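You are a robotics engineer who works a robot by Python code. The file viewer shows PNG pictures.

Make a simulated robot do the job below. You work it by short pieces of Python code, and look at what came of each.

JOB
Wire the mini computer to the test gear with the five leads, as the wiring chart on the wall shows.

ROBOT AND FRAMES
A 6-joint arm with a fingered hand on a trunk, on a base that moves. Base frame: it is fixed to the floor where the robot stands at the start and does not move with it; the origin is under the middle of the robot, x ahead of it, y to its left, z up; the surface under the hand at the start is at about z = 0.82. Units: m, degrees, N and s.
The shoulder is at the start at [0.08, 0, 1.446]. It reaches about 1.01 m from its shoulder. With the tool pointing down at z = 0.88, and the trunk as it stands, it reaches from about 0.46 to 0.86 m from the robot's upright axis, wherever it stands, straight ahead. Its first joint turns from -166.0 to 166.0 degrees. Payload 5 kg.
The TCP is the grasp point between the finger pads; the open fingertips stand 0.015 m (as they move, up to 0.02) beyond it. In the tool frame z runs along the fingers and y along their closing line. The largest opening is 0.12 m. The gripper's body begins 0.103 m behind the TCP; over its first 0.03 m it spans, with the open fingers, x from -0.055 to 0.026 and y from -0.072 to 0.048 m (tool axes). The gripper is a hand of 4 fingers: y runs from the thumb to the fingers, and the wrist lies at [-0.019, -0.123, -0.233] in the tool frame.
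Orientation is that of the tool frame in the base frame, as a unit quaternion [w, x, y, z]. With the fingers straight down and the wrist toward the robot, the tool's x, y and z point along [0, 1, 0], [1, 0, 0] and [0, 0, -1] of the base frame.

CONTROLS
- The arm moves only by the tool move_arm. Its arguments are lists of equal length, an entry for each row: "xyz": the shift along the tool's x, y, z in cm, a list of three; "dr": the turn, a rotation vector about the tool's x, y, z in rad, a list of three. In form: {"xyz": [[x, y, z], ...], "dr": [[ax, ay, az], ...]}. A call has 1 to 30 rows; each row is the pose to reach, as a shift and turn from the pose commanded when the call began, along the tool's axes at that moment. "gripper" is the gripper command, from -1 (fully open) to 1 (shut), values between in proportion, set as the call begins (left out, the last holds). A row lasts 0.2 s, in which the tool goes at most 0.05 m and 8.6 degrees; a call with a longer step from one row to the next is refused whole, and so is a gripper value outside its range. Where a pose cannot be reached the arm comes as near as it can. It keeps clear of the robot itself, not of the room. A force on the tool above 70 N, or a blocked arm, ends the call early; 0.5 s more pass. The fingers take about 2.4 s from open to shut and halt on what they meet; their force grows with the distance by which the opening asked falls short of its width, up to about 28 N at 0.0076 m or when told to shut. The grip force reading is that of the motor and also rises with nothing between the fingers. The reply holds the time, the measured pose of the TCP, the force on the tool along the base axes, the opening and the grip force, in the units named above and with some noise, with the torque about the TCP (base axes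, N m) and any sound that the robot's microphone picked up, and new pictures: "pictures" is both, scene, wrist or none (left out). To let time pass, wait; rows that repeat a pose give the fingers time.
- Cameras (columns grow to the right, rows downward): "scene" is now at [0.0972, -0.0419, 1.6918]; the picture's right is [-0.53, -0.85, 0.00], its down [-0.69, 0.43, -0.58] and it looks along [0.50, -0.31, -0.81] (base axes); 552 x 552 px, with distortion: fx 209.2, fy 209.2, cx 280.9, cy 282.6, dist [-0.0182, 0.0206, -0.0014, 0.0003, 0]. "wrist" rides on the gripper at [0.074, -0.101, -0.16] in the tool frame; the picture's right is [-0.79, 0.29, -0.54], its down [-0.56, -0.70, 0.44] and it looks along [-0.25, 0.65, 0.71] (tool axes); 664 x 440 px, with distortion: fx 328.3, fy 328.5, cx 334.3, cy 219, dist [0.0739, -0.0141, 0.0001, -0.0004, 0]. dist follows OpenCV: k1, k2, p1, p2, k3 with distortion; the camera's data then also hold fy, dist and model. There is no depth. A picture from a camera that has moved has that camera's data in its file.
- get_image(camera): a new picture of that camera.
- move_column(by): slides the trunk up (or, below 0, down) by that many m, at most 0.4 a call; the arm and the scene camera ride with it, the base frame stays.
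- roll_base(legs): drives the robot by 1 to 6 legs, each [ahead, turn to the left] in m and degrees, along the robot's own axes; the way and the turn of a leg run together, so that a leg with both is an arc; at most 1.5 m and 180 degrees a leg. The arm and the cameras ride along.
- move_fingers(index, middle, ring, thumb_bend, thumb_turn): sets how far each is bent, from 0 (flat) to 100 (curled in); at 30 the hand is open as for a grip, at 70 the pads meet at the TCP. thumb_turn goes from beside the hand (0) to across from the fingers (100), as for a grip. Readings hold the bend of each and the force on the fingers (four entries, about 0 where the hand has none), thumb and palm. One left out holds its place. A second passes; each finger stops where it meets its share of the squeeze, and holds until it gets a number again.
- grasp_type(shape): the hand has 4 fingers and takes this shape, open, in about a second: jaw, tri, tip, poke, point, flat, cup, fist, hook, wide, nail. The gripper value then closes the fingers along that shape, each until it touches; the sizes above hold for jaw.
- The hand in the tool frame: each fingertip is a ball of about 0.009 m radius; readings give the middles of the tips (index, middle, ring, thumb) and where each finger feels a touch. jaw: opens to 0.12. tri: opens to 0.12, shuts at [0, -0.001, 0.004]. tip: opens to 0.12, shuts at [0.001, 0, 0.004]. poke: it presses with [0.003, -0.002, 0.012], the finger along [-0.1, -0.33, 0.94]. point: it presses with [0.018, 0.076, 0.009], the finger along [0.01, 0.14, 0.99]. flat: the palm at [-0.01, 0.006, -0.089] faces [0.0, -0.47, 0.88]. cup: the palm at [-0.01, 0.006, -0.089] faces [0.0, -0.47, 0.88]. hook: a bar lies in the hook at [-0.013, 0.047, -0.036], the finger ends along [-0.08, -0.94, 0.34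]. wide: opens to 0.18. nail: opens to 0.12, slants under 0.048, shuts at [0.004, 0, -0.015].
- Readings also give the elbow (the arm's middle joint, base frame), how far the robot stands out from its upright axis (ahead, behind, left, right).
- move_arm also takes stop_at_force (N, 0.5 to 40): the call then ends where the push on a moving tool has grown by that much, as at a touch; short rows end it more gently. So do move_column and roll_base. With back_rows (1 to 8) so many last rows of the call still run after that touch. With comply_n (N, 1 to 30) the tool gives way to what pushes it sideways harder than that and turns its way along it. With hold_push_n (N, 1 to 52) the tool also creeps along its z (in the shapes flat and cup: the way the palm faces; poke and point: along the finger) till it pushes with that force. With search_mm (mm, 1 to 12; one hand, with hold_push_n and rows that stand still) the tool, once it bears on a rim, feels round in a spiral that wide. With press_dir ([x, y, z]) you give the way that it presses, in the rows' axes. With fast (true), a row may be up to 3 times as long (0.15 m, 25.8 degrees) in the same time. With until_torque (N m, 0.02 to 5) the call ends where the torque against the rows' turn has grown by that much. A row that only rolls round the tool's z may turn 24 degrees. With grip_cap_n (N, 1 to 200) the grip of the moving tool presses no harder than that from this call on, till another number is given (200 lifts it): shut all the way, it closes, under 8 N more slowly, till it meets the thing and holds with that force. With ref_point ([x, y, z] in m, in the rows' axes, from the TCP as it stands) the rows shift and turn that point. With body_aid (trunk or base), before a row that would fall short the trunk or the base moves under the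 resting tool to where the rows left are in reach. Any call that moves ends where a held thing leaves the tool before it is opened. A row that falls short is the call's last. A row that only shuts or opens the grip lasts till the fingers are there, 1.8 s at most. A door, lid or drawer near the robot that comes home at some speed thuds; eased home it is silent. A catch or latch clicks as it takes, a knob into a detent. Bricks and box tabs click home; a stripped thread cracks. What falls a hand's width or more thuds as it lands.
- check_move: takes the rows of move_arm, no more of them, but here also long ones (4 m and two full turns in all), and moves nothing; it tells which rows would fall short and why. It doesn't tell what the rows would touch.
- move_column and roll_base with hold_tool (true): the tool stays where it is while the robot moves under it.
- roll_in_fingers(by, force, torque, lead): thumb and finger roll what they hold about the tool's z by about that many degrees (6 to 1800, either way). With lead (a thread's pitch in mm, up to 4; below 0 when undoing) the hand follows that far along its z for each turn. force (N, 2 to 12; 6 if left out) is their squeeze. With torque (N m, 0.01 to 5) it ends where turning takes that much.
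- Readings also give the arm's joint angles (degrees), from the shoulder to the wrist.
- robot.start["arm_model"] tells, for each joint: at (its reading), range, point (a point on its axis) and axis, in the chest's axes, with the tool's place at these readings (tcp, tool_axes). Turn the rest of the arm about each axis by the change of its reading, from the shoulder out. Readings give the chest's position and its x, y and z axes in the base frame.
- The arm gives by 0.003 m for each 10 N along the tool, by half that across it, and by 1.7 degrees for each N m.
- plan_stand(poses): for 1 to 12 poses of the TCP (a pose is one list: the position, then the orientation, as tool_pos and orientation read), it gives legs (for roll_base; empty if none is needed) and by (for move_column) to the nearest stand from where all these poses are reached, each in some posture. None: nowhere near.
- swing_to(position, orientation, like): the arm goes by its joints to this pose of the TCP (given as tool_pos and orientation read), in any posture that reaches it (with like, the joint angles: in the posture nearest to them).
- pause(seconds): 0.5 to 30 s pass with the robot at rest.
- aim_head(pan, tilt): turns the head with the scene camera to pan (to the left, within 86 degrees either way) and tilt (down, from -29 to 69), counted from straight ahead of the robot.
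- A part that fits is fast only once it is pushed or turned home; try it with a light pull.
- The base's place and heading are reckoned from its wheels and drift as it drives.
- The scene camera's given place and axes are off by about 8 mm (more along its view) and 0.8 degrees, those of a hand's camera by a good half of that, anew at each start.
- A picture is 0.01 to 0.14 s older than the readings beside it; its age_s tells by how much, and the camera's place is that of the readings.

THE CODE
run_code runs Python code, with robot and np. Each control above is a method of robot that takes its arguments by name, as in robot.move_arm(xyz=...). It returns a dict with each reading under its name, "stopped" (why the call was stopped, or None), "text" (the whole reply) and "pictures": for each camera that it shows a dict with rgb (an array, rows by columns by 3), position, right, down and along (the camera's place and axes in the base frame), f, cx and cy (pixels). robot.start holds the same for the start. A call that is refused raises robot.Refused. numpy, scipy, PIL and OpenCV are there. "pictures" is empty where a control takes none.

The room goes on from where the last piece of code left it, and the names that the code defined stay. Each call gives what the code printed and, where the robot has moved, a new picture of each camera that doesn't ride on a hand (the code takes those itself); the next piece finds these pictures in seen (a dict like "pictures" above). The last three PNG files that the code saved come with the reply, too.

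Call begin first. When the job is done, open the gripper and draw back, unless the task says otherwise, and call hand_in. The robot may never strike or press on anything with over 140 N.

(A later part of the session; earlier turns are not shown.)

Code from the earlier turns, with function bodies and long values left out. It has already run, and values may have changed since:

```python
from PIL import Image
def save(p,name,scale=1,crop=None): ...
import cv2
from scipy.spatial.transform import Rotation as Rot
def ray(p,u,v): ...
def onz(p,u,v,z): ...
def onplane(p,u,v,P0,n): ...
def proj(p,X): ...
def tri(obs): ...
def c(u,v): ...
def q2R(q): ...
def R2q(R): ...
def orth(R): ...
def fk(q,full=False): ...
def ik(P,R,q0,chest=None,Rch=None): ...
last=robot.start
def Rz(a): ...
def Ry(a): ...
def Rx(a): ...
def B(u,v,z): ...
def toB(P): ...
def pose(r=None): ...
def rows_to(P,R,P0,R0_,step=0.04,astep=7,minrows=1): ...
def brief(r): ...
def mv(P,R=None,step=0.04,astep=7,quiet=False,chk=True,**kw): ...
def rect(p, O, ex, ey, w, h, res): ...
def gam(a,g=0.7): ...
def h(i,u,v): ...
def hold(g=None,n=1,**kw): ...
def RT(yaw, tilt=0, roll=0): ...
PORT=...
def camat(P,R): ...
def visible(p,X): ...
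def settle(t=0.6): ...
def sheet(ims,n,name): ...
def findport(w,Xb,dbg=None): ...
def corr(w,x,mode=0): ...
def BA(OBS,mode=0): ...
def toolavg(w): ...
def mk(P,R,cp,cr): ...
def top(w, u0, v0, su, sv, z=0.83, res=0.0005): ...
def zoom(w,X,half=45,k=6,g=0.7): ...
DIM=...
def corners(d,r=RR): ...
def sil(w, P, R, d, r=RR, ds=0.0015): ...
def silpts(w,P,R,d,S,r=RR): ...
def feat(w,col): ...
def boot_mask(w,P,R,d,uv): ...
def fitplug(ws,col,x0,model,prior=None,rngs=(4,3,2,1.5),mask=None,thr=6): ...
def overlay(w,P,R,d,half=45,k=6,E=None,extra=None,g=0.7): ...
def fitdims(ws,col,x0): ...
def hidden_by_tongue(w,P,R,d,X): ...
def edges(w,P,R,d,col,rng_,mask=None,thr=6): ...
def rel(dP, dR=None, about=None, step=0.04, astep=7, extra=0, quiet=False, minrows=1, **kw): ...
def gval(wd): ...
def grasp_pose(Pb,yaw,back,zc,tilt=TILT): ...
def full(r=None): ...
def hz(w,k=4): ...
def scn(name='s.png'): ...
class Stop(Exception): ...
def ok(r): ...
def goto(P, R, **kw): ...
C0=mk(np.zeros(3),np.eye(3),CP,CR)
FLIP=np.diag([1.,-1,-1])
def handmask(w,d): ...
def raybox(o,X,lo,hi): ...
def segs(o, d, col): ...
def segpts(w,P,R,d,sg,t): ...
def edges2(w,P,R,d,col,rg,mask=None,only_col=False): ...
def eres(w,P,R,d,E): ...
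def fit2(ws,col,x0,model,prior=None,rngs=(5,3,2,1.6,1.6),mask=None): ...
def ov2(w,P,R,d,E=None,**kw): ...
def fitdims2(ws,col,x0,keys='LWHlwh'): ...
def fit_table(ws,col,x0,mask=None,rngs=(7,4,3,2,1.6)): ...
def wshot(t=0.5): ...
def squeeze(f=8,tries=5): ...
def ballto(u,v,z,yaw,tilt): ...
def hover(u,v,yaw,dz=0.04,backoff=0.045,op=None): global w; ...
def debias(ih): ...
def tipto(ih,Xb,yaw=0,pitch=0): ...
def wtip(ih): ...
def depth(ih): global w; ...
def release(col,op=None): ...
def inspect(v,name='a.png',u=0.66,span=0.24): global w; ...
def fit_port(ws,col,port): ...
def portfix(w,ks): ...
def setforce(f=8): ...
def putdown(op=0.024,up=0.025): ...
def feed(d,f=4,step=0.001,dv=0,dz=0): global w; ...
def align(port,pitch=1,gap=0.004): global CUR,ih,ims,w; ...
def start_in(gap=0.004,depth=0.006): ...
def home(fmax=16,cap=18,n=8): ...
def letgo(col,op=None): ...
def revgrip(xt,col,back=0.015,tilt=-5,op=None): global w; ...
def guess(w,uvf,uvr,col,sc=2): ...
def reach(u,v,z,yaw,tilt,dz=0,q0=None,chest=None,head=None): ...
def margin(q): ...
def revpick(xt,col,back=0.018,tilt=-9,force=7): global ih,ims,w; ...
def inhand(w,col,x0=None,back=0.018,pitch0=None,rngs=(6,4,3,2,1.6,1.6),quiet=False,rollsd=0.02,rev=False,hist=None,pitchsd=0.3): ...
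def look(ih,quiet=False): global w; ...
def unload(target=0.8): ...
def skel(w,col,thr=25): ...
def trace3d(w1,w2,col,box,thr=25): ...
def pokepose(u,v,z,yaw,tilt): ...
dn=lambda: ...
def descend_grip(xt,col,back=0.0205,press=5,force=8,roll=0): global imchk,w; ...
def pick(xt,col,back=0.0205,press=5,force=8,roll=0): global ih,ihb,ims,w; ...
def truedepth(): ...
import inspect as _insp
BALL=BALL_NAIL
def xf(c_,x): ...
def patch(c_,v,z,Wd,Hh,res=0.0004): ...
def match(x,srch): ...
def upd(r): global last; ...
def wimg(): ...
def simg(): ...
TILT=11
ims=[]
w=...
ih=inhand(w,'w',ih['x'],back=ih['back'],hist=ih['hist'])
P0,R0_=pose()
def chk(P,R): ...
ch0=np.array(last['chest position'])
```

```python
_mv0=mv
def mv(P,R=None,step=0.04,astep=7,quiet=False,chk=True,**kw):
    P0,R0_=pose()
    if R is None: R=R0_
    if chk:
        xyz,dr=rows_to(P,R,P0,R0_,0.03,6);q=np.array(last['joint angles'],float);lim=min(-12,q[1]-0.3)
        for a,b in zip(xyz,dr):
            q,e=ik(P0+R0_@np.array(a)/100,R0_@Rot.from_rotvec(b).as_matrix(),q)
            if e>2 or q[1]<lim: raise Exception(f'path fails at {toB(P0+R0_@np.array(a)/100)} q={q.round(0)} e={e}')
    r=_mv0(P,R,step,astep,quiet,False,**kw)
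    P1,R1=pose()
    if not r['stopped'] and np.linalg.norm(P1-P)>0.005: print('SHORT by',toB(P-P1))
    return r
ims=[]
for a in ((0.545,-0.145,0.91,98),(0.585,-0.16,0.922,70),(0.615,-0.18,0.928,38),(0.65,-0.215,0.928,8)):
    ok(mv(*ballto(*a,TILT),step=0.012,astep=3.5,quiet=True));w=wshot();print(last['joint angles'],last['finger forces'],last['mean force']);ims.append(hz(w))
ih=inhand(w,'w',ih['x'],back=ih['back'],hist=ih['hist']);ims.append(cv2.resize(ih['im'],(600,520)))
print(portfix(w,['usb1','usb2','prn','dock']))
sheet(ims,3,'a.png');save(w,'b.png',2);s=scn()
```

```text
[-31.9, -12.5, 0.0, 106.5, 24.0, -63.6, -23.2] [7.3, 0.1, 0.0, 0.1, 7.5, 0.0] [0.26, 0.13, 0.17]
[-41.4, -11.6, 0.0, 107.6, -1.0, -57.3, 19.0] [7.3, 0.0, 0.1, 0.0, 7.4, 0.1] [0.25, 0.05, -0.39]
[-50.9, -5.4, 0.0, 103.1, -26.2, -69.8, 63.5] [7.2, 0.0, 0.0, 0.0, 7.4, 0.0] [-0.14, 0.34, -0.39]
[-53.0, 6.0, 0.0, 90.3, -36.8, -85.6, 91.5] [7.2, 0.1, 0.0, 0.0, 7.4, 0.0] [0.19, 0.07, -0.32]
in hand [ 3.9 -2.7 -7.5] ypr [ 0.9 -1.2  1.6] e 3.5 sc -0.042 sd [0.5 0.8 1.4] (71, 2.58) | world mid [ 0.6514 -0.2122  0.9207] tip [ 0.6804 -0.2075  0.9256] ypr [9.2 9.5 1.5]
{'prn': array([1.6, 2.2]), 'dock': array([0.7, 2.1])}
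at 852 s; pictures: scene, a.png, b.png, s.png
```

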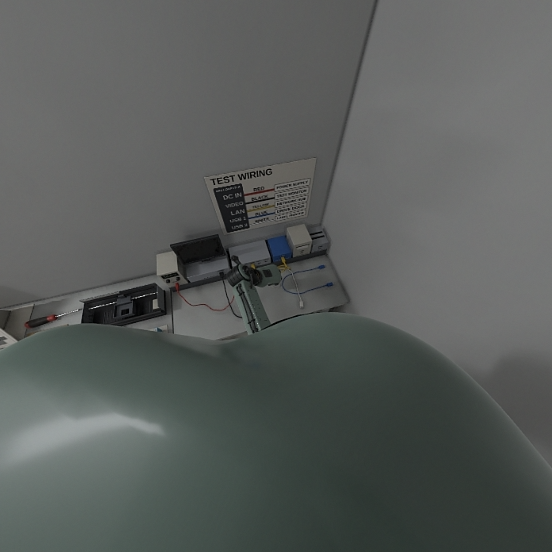

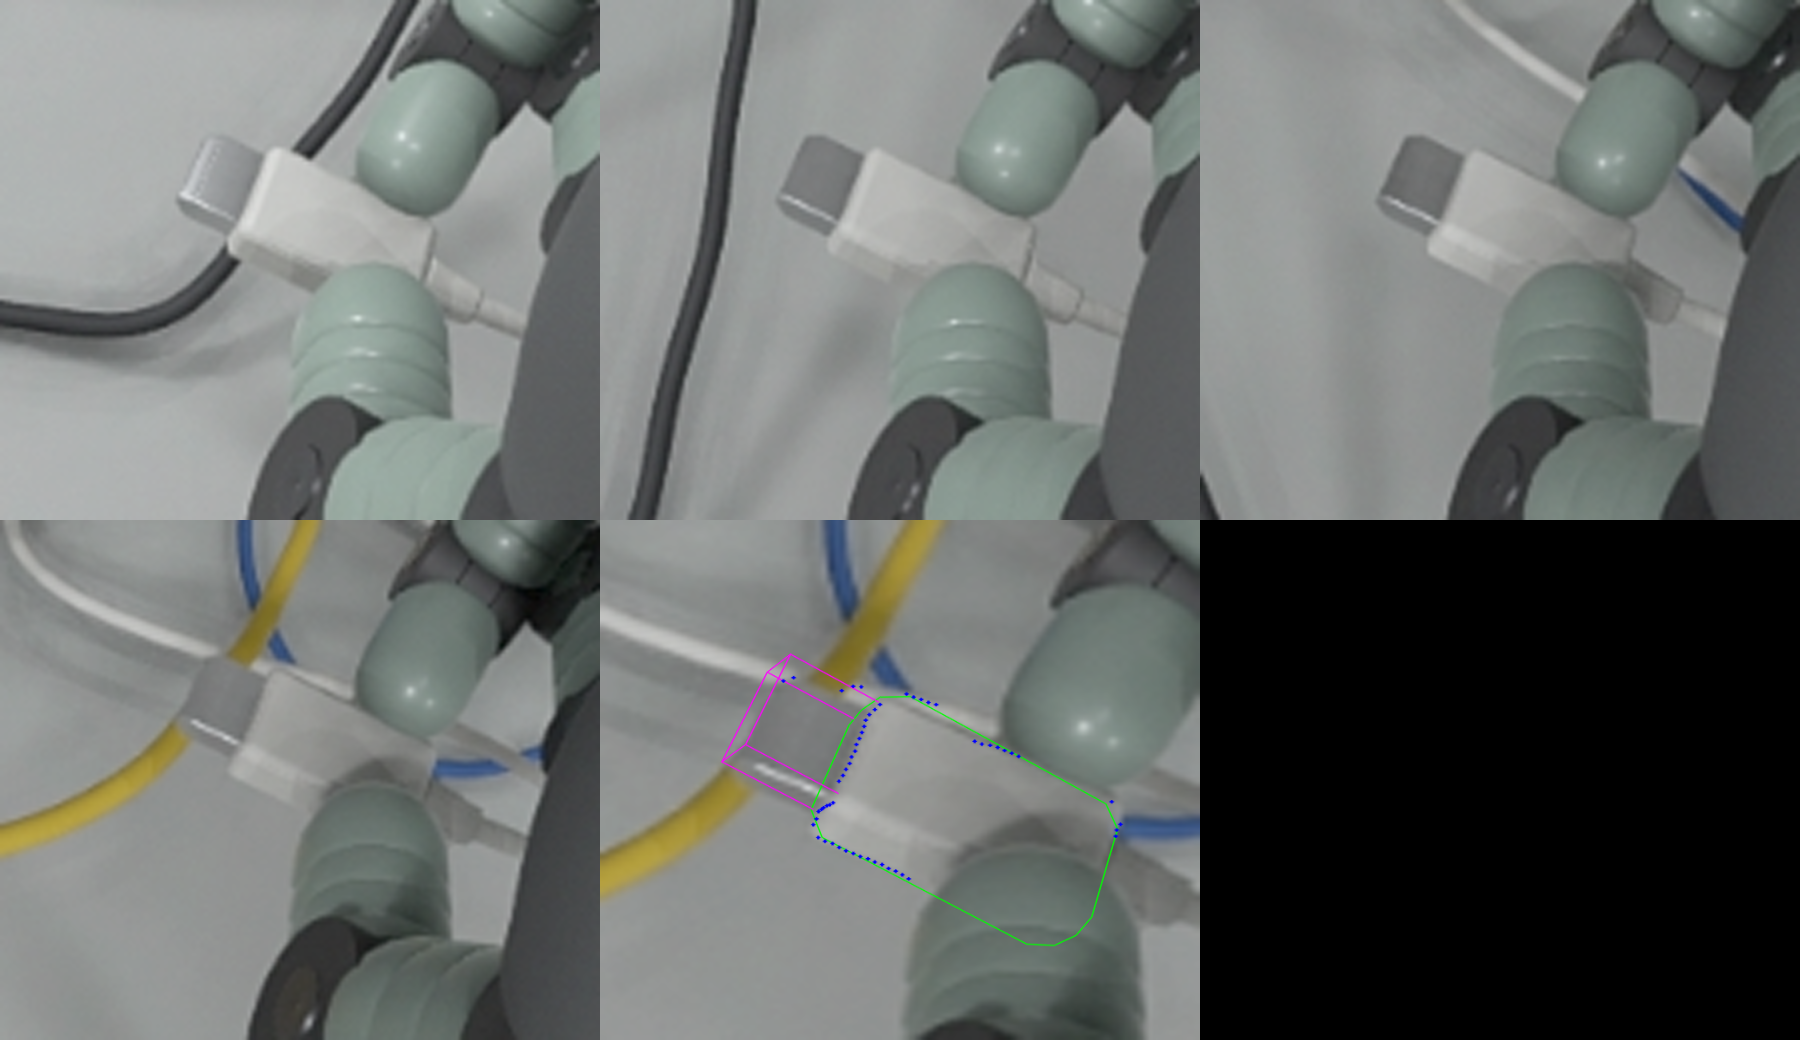

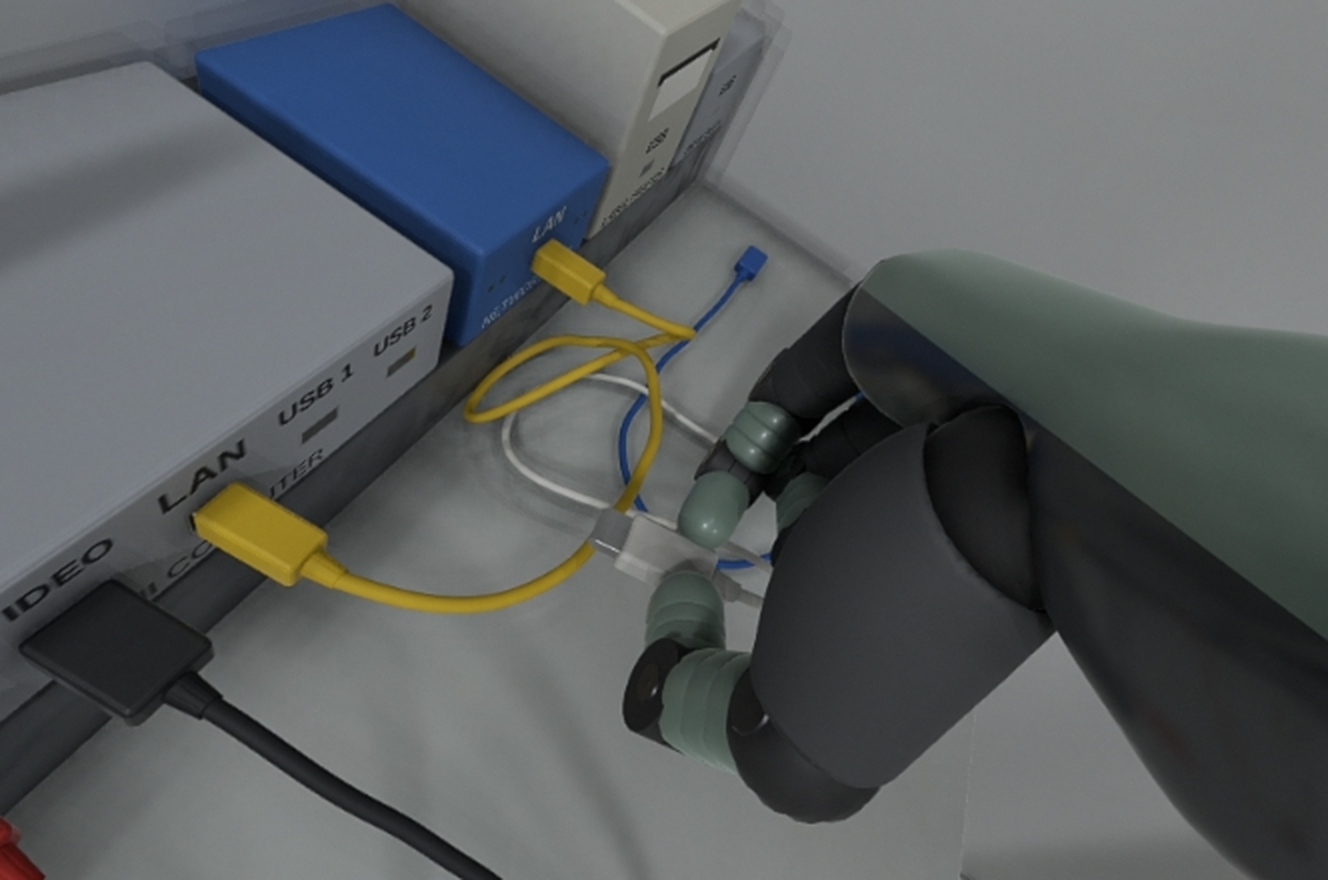

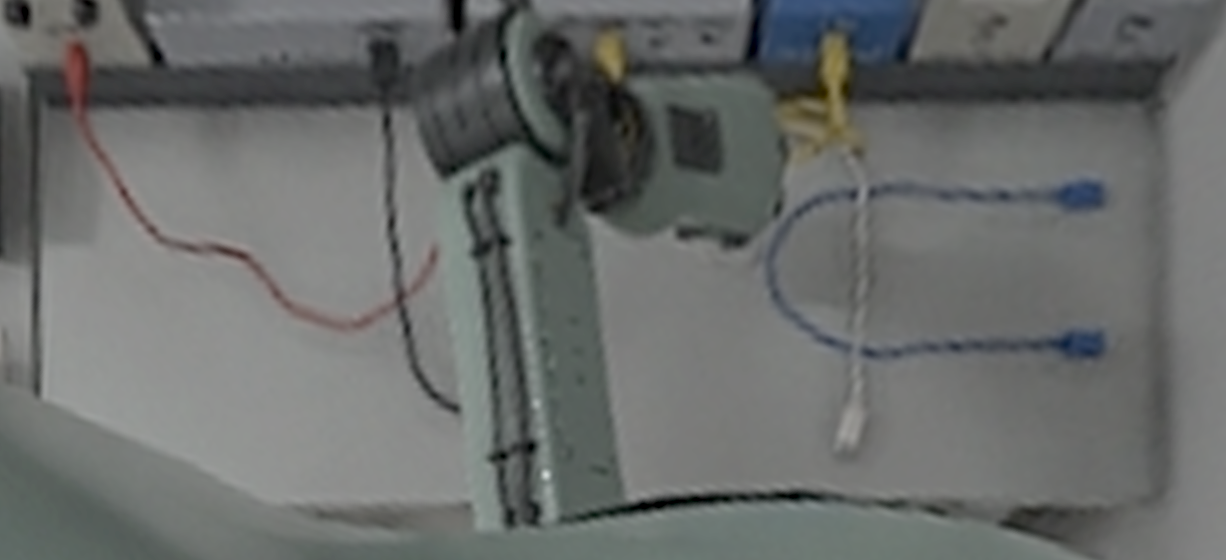

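```python
def mkih(x,col,back,rev=False):
    R=FLIP@Rot.from_euler('YZX',[-x[4],x[3],x[5]]).as_matrix();P=x[:3]+R[:,0]*back
    return dict(x=np.array(x),P=P,R=R,tip=P+R[:,0]*DIM[col]['l'],col=col,back=back,rev=rev,hist=[],im=None)
def ovih(w,ih):
    c_=dict(C0,rgb=w['rgb']);return cv2.resize(ov2(c_,ih['P'],ih['R'],DIM[ih['col']],half=50,k=6),(600,520))
ih=mkih(np.r_[0.0043,-0.0025,-0.0097,np.radians([1.1,-11.3,0.3]),0],'w',0.020)
CUR='usb2';X=PORT[CUR]
ok(goto(*tipto(ih,X-[0.035,0,-0.015]),step=0.01,astep=3,stop_at_force=4,quiet=True));w=wshot();ims=[ovih(w,ih)];print(portfix(w,['usb1','usb2','prn']))
ok(goto(*tipto(ih,X-[0.014,0,0]),step=0.006,stop_at_force=3,quiet=True));w=wshot();ims.append(ovih(w,ih));print(((wtip(ih)-X)*1000).round(1));full()
save(w,'b.png',2);sheet(ims,2,'a.png')
```

```text
{}
[-13.8  -0.1  -1.2]
{'mean force': [-0.16, 0.04, -0.38], 'wrist_torque': [0.01, 0.04, 0.01], 'gripper_width': 0.0098, 'finger_force': 7.2, 'bend': [74.0, 100.0, 100.0, 48.0, 100.0], 'finger forces': [7.3, 0.1, 0.0, 0.0, 7.4, 0.0], 'touch': [[0.0022, 0.0058, -0.0111], None, None, [0.0029, -0.0099, -0.0138]]} tips [0.0048, 0.0129, -0.0137] [0.0029, -0.0183, -0.0174]
at 858 s; pictures: scene, b.png, a.png
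```

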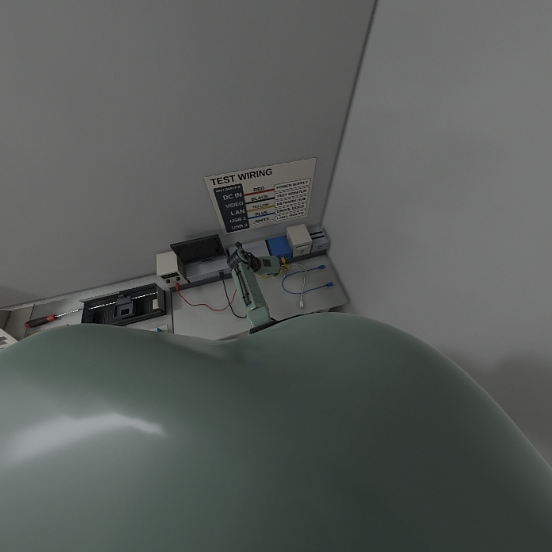

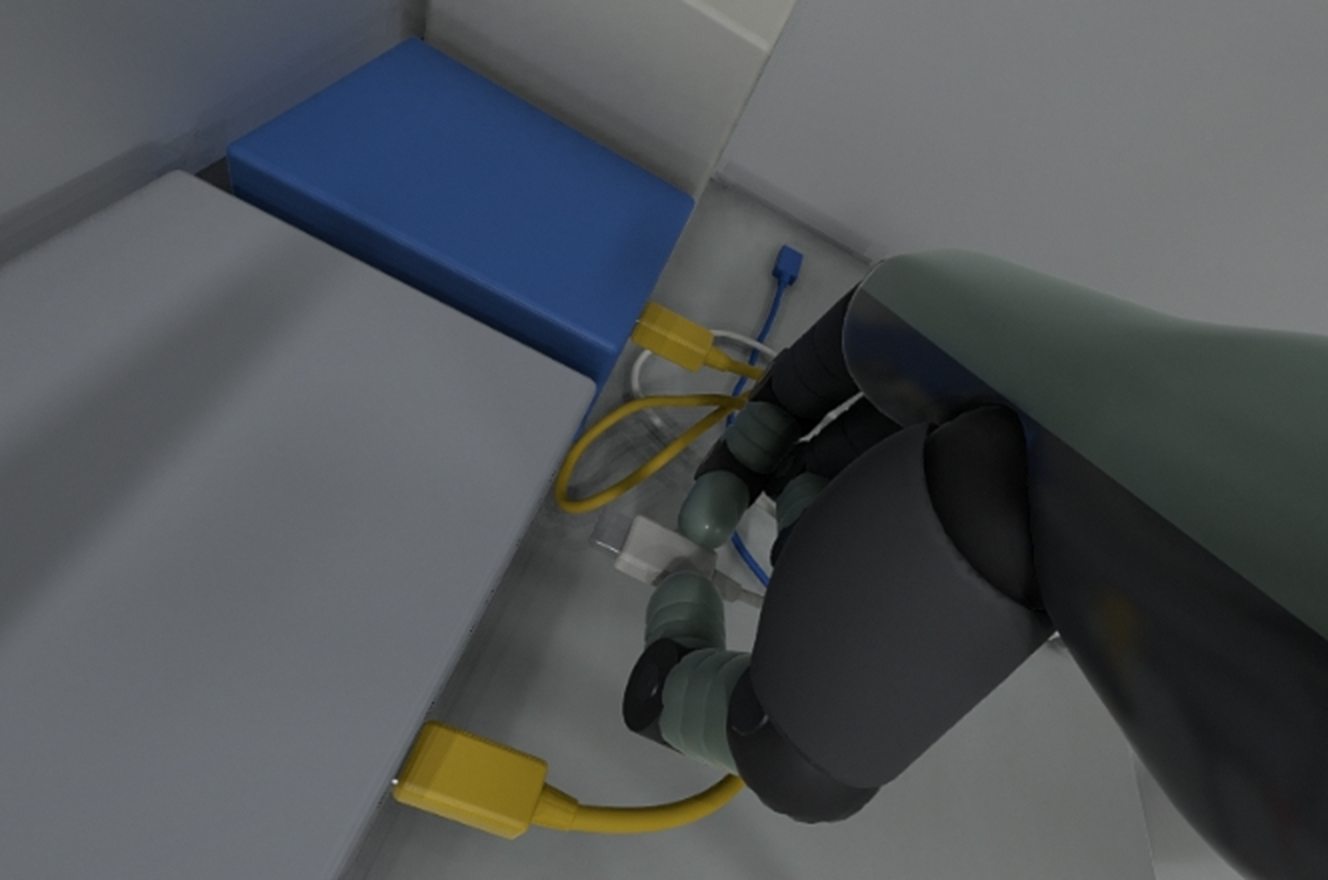

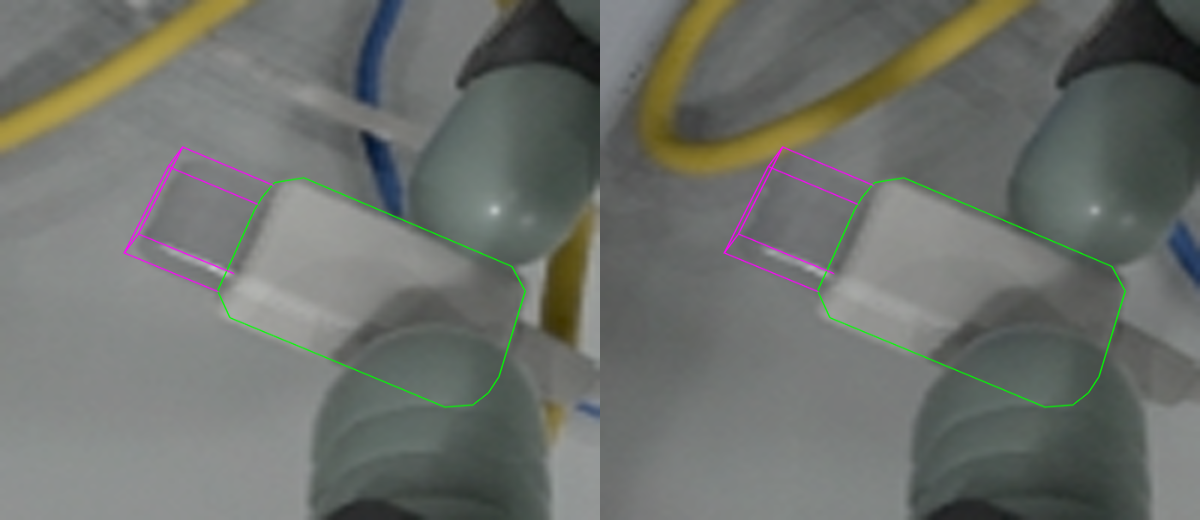

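```python
ok(goto(*tipto(ih,X-[0.004,0,-0.0004]),step=0.003,stop_at_force=3,quiet=True));w=wshot()
e=X+[0,0,0.0004]-wtip(ih);print('tip err',(-e*1000).round(1))
if np.abs(e[1:]).max()>0.0007:
    ok(rel(B(0,e[1]*.7,e[2]*.7),quiet=True));w=wshot();print('tip err',((wtip(ih)-X)*1000).round(1))
ims=[ovih(w,ih)]
print(start_in(0.004,0.005));ims.append(ovih(w,ih));full()
sheet(ims,3,'a.png')
```

```text
tip err [-3.6 -0.1  0.6]
feed 4.0 F [-0.3  0.1 -0.2] T [-0.03  0.04 -0.01] ff [7.1, 0.0, 0.0, 0.0, 7.4, 0.0] tip [0.1 1.3 0.4] []
feed 2.5 F [0.  0.5 0.2] T [ 0.01 -0.01 -0.03] ff [7.2, 0.0, 0.0, 0.0, 7.5, 0.1] tip [2.7 1.  1.3] []
feed 2.5 F [-2.5 -0.   0.4] T [-0.01 -0.05  0.02] ff [13.2, 0.1, 0.0, 0.1, 13.4, 0.0] tip [ 4.9 -0.   0. ] []
True
{'mean force': [-2.3, 0.9, 0.45], 'wrist_torque': [-0.03, -0.04, 0.02], 'gripper_width': 0.0093, 'finger_force': 15.7, 'bend': [74.0, 100.0, 100.0, 48.0, 100.0], 'finger forces': [13.2, 0.1, 0.0, 0.1, 13.4, 0.0], 'touch': [[0.0012, 0.0053, -0.0102], None, None, [0.001, -0.0099, -0.0121]]} tips [0.0048, 0.0129, -0.0137] [0.0031, -0.0172, -0.017]
at 864 s; pictures: scene, a.png
```

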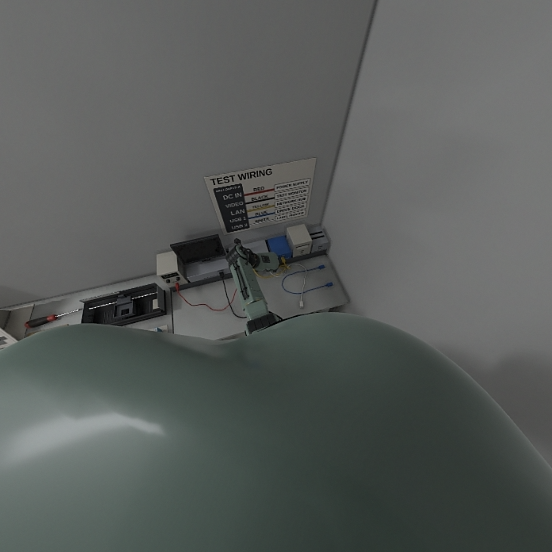

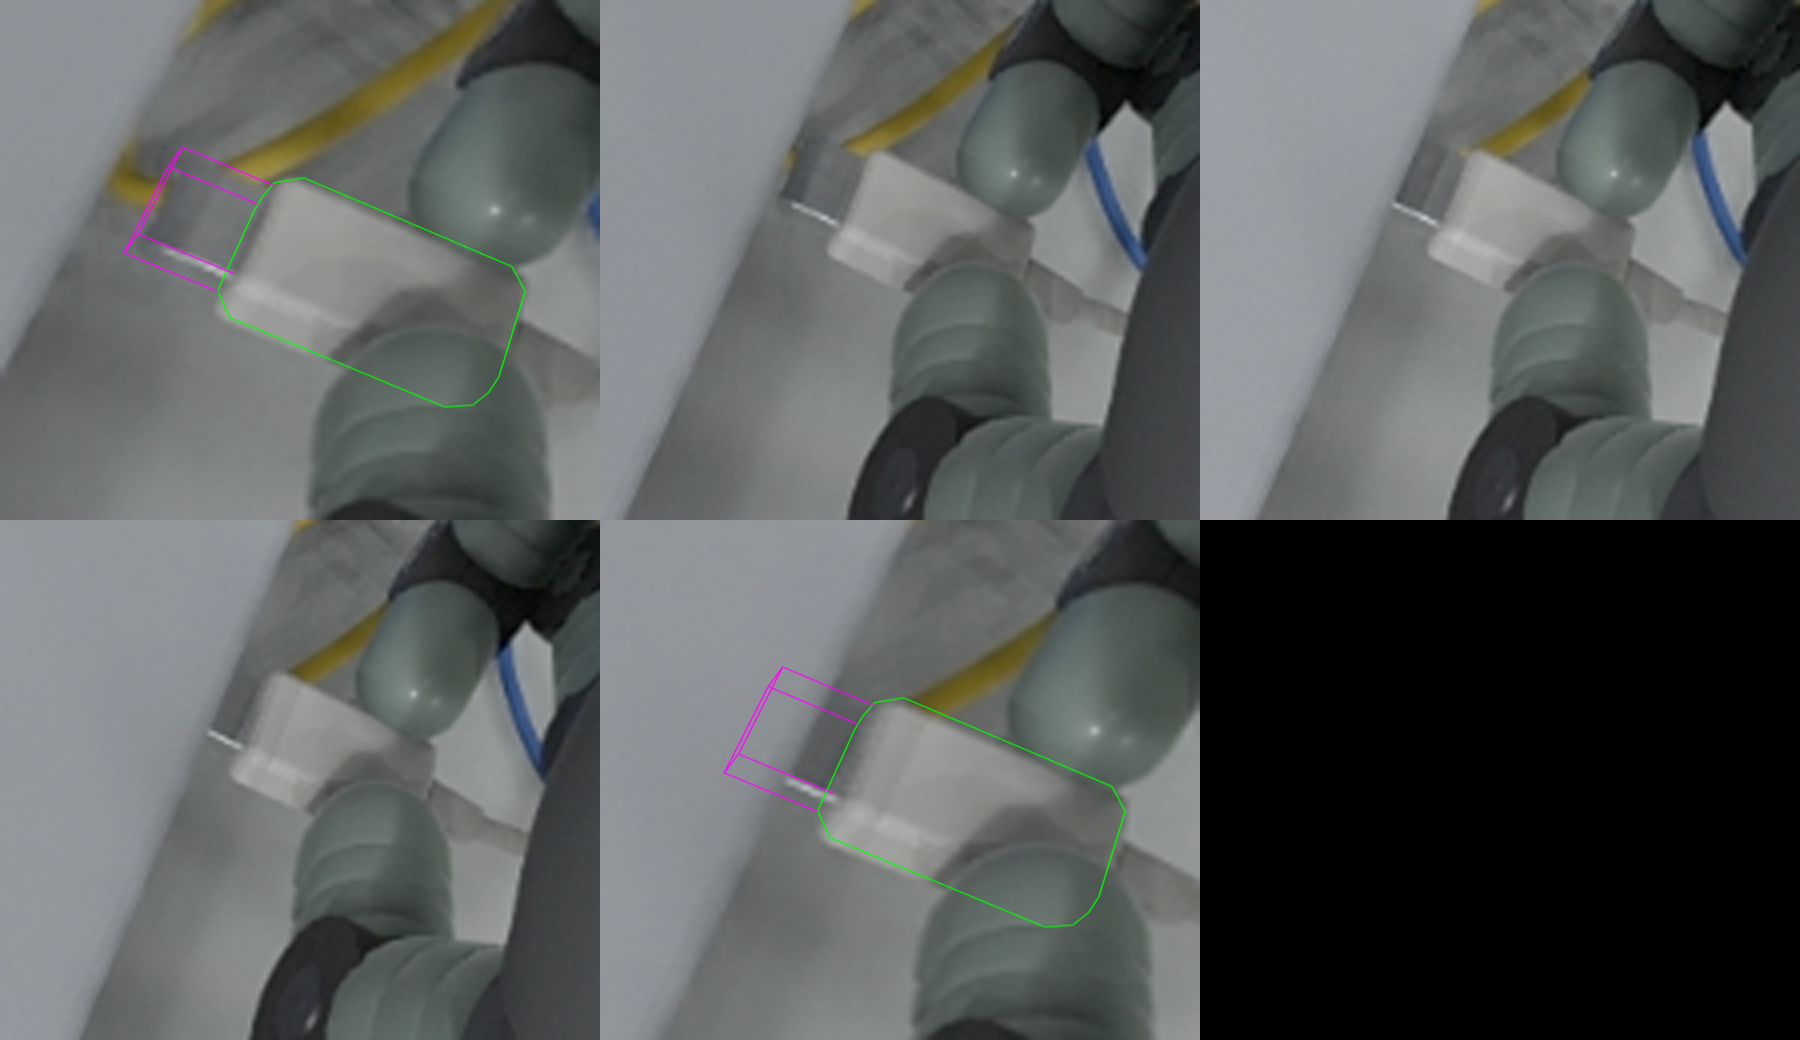

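```python
ims=[]
for i in range(7):
    r=feed(0.002,6);ims.append(ovih(w,ih))
    if r['snap'] or r['F'][0]<-15 or r['stopped']: break
full()
sheet(ims,3,'a.png')
```

```text
feed 2.0 F [-4.3 -0.7  0.3] T [ 0.04 -0.08 -0.01] ff [13.7, 0.0, 0.0, 0.1, 13.6, 0.0] tip [ 5.3 -0.3 -0. ] []
feed 2.0 F [-5.6 -0.4  0.3] T [-0.   -0.08  0.03] ff [13.4, 0.1, 0.0, 0.0, 13.0, 0.0] tip [ 6.9 -0.4  0.4] []
feed 2.0 F [-7.8 -1.   1.3] T [-0.01 -0.1   0.01] ff [14.0, 0.1, 0.0, 0.1, 13.9, 0.0] tip [8.1 0.5 0.4] []
feed 2.0 F [-9.5  0.   1. ] T [-0.   -0.13  0.04] ff [13.7, 0.1, 0.1, 0.0, 14.2, 0.1] tip [9.3 0.2 2. ] []
feed 2.0 F [-10.1  -0.3   1.3] T [ 0.05 -0.09  0.  ] ff [13.2, 0.1, 0.0, 0.0, 14.0, 0.1] tip [10.9 -0.8  1.7] []
feed 2.0 F [-9.3  0.6  1.8] T [ 0.01 -0.18  0.04] ff [13.2, 0.0, 0.0, 0.0, 15.0, 0.1] tip [12.8 -1.   0.8] []
feed 2.0 F [-10.    0.1   1.8] T [-0.02 -0.12 -0.02] ff [13.2, 0.0, 0.1, 0.0, 14.6, 0.0] tip [15.1 -0.6  1.6] ['heard: snap']
{'mean force': [-9.27, 3.72, 1.78], 'wrist_torque': [-0.06, -0.11, -0.02], 'gripper_width': 0.0088, 'finger_force': 16.1, 'bend': [74.0, 100.0, 100.0, 48.0, 100.0], 'finger forces': [13.2, 0.0, 0.1, 0.0, 14.6, 0.0], 'touch': [[0.0027, 0.0065, -0.0108], None, None, [0.0023, -0.0105, -0.0129]]} tips [0.0047, 0.0117, -0.0139] [0.0025, -0.0163, -0.0171]
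at 873 s; pictures: scene, a.png
```

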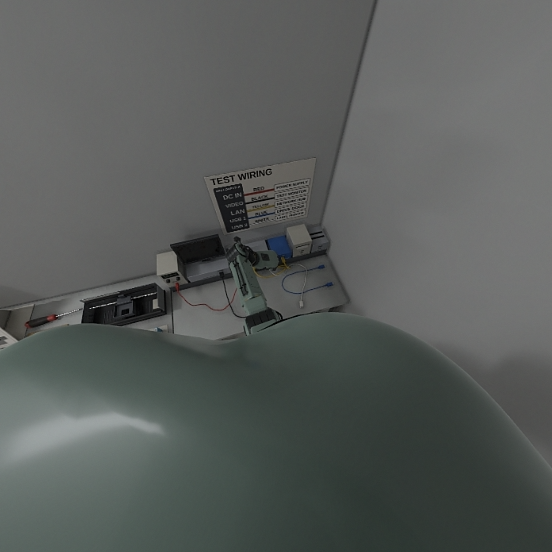

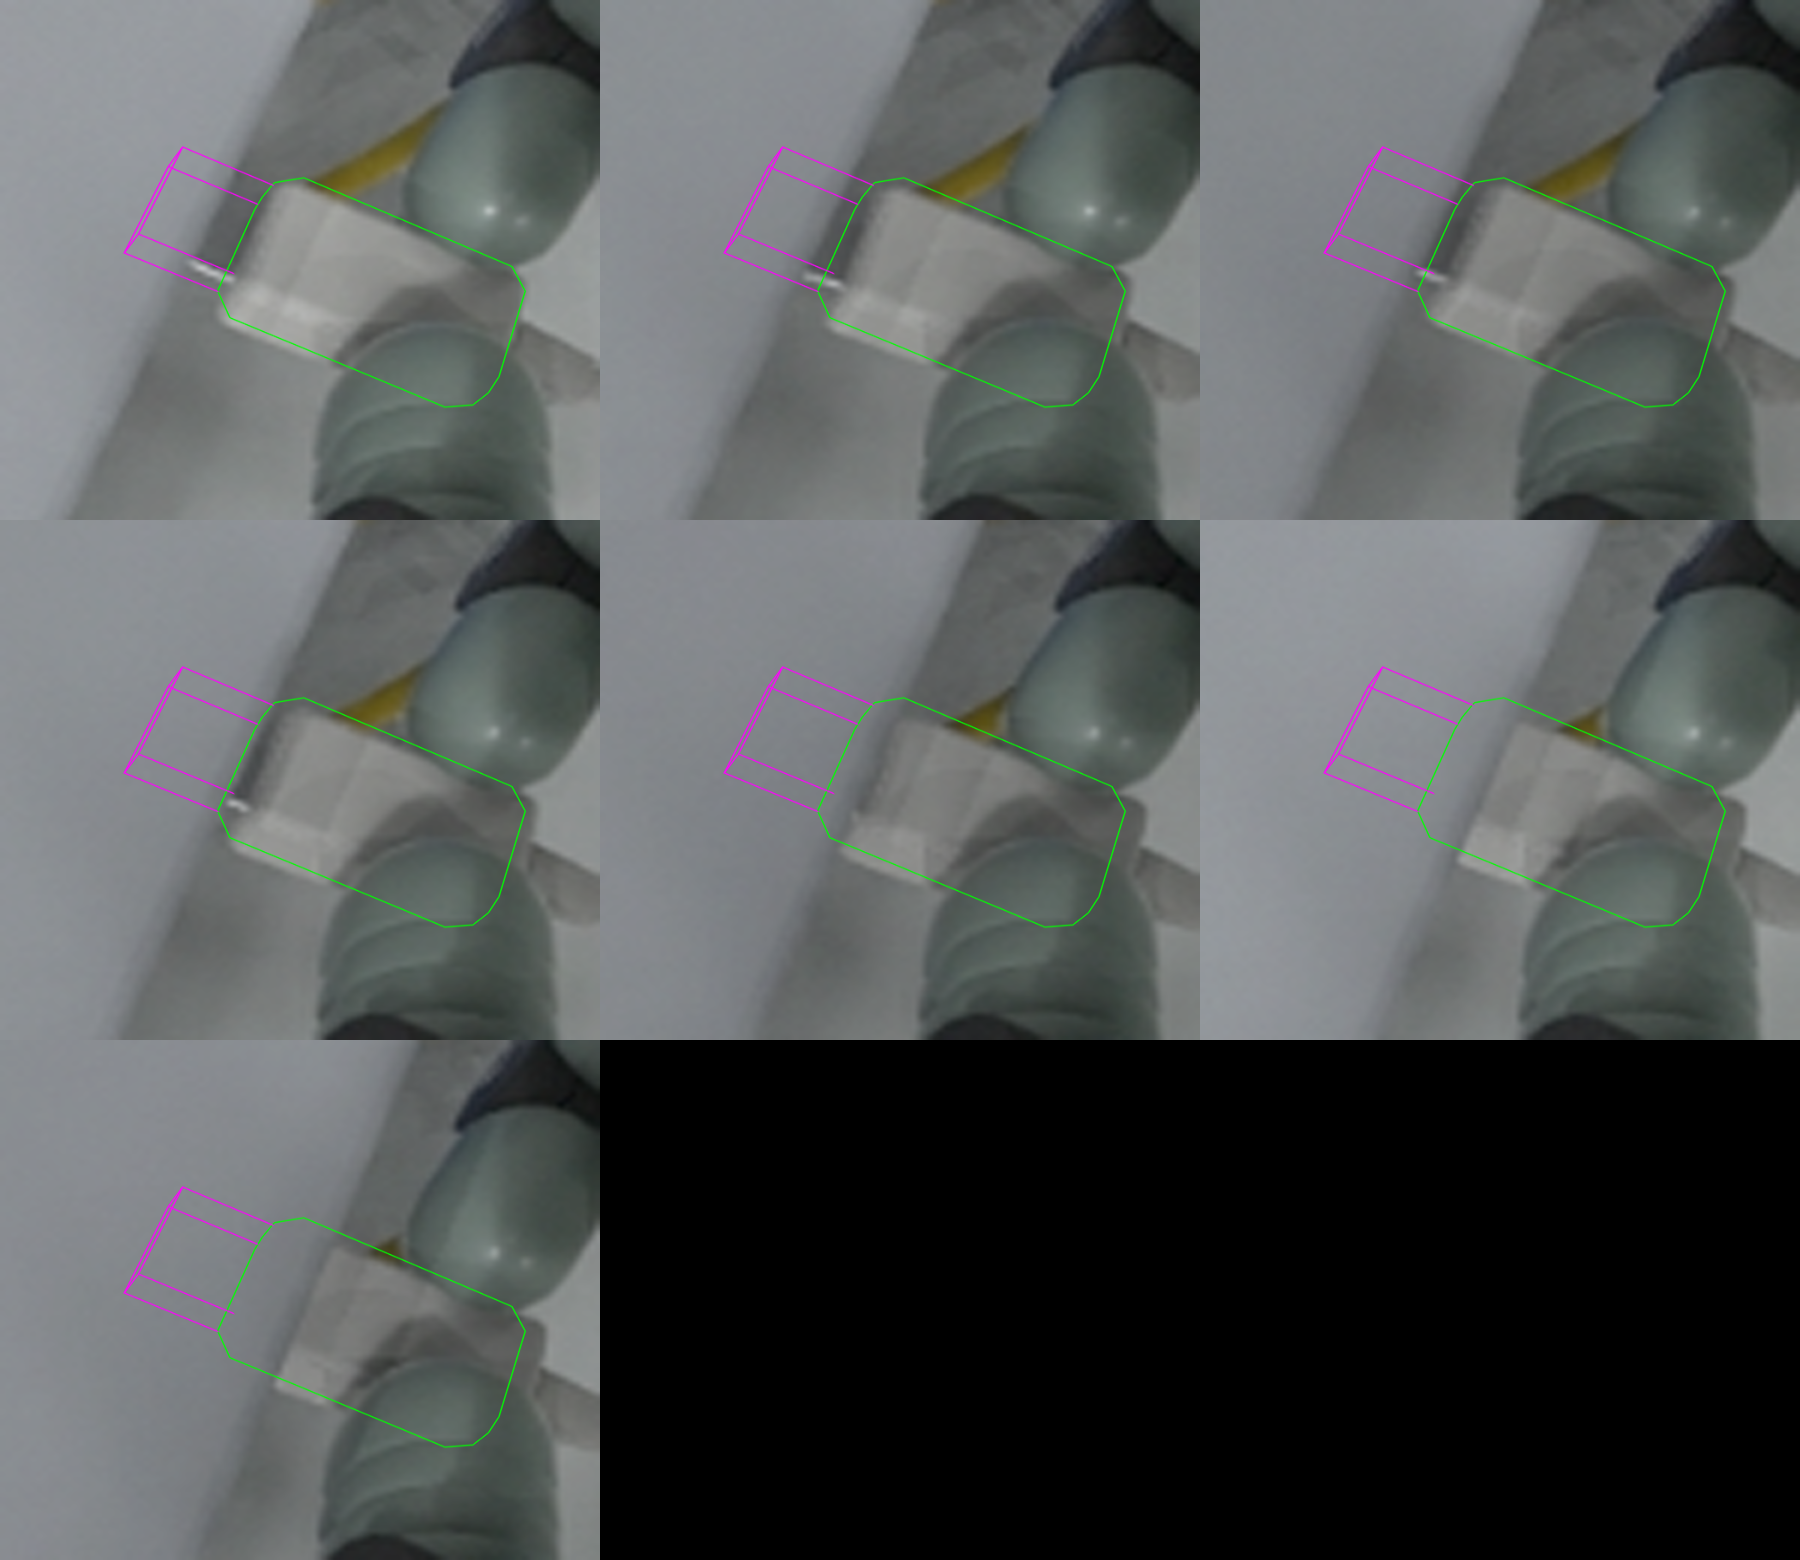

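```python
r=feed(0.0015,6);unload();letgo('w')
ok(mv(*ballto(0.68,-0.25,0.95,10,25),quiet=True));w=wshot();save(w,'a.png',2)
Image.fromarray(zoom(w,B(*PORT['usb2'])+B(-0.012,0,0),half=60,k=7)[0]).save('b.png')
ok(mv(*ballto(0.66,-0.15,1.0,20,15),quiet=True));s=scn()
```

```text
feed 1.5 F [-11.5   1.    2.9] T [-0.   -0.13  0.03] ff [13.2, 0.0, 0.0, 0.1, 15.5, 0.1] tip [15.8 -0.9  0.8] []
feed -4.0 F [-5.1  1.7  2.5] T [-0.02 -0.08  0.05] ff [13.1, 0.0, 0.0, 0.0, 15.6, 0.1] tip [15.2 -1.1  1.6] []
feed -2.4 F [-1.1  0.4  2.1] T [-0.01 -0.03  0.08] ff [13.0, 0.1, 0.0, 0.0, 14.1, 0.1] tip [14.6 -0.1  1. ] []
feed -0.8 F [0.4 0.7 1.4] T [-0.01 -0.02  0.07] ff [13.0, 0.0, 0.0, 0.0, 13.6, 0.0] tip [14.3  0.2  1. ] []
{'mean force': [-0.14, 0.0, 0.53], 'wrist_torque': [0.0, 0.0, -0.01], 'gripper_width': 0.0244, 'finger_force': 0.0, 'bend': [72.0, 93.0, 95.0, 48.0, 100.0], 'finger forces': [0.0, 0.0, 0.0, 0.1, 0.0, 0.0]} tips [0.0038, 0.0221, -0.0151] [0.0036, -0.0217, -0.0158]
at 886 s; pictures: scene, a.png, b.png, s.png
```

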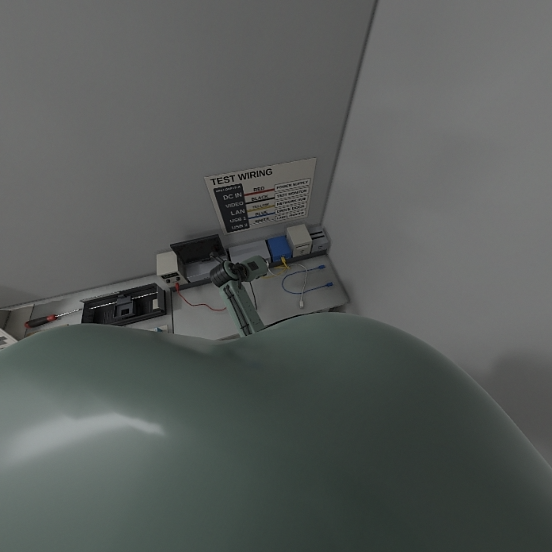

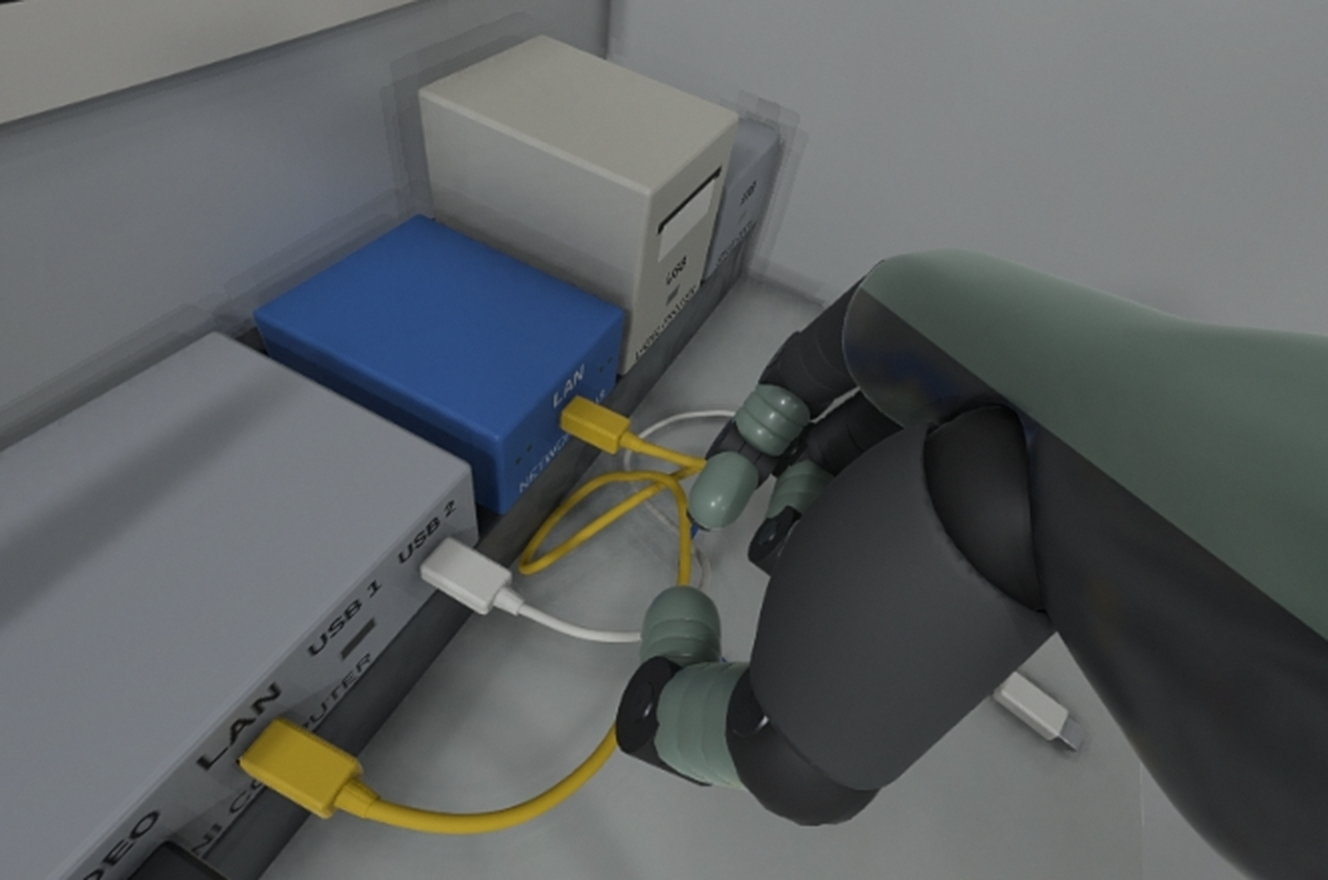

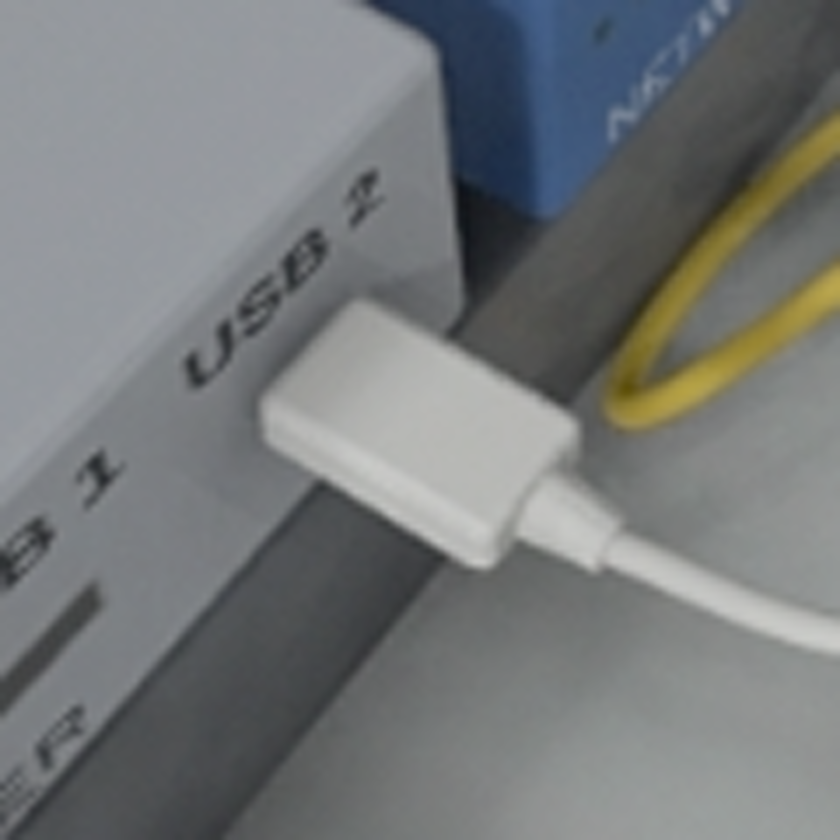

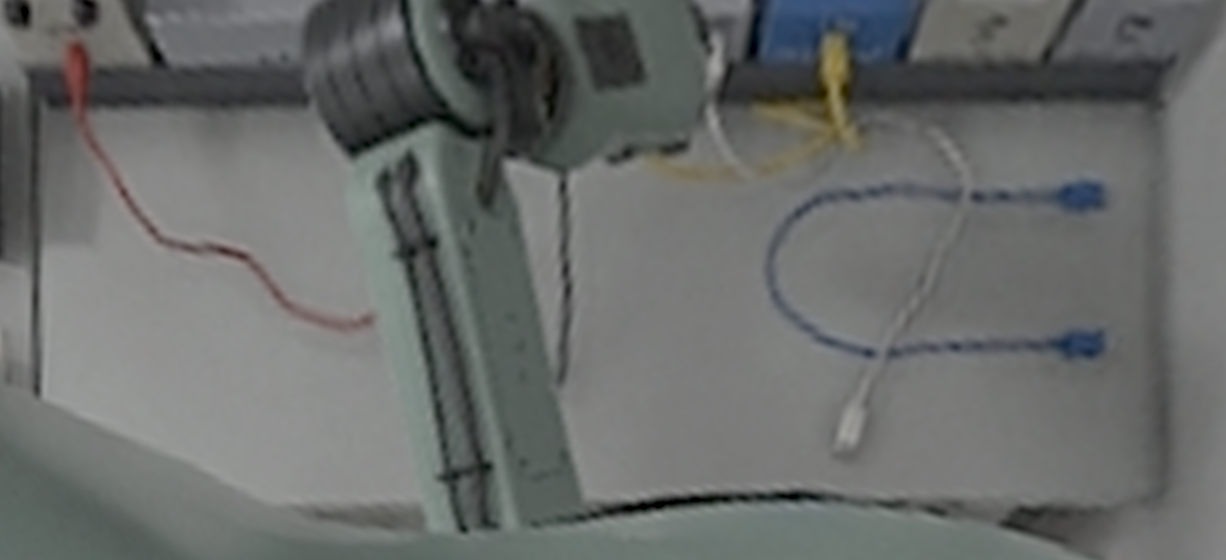

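```python
WA=w
ok(mv(*ballto(0.60,-0.36,0.97,10,25),quiet=True));w=wshot();WB=w;save(w,'a.png',2)
ok(mv(*ballto(0.55,-0.40,0.95,-25,20),quiet=True));w=wshot();WC=w;save(w,'b.png',2);print(last['joint angles'])
```

```text
[-31.9, -0.4, 0.0, 99.2, -40.0, -87.6, 105.0]
at 890 s; pictures: scene, a.png, b.png
```

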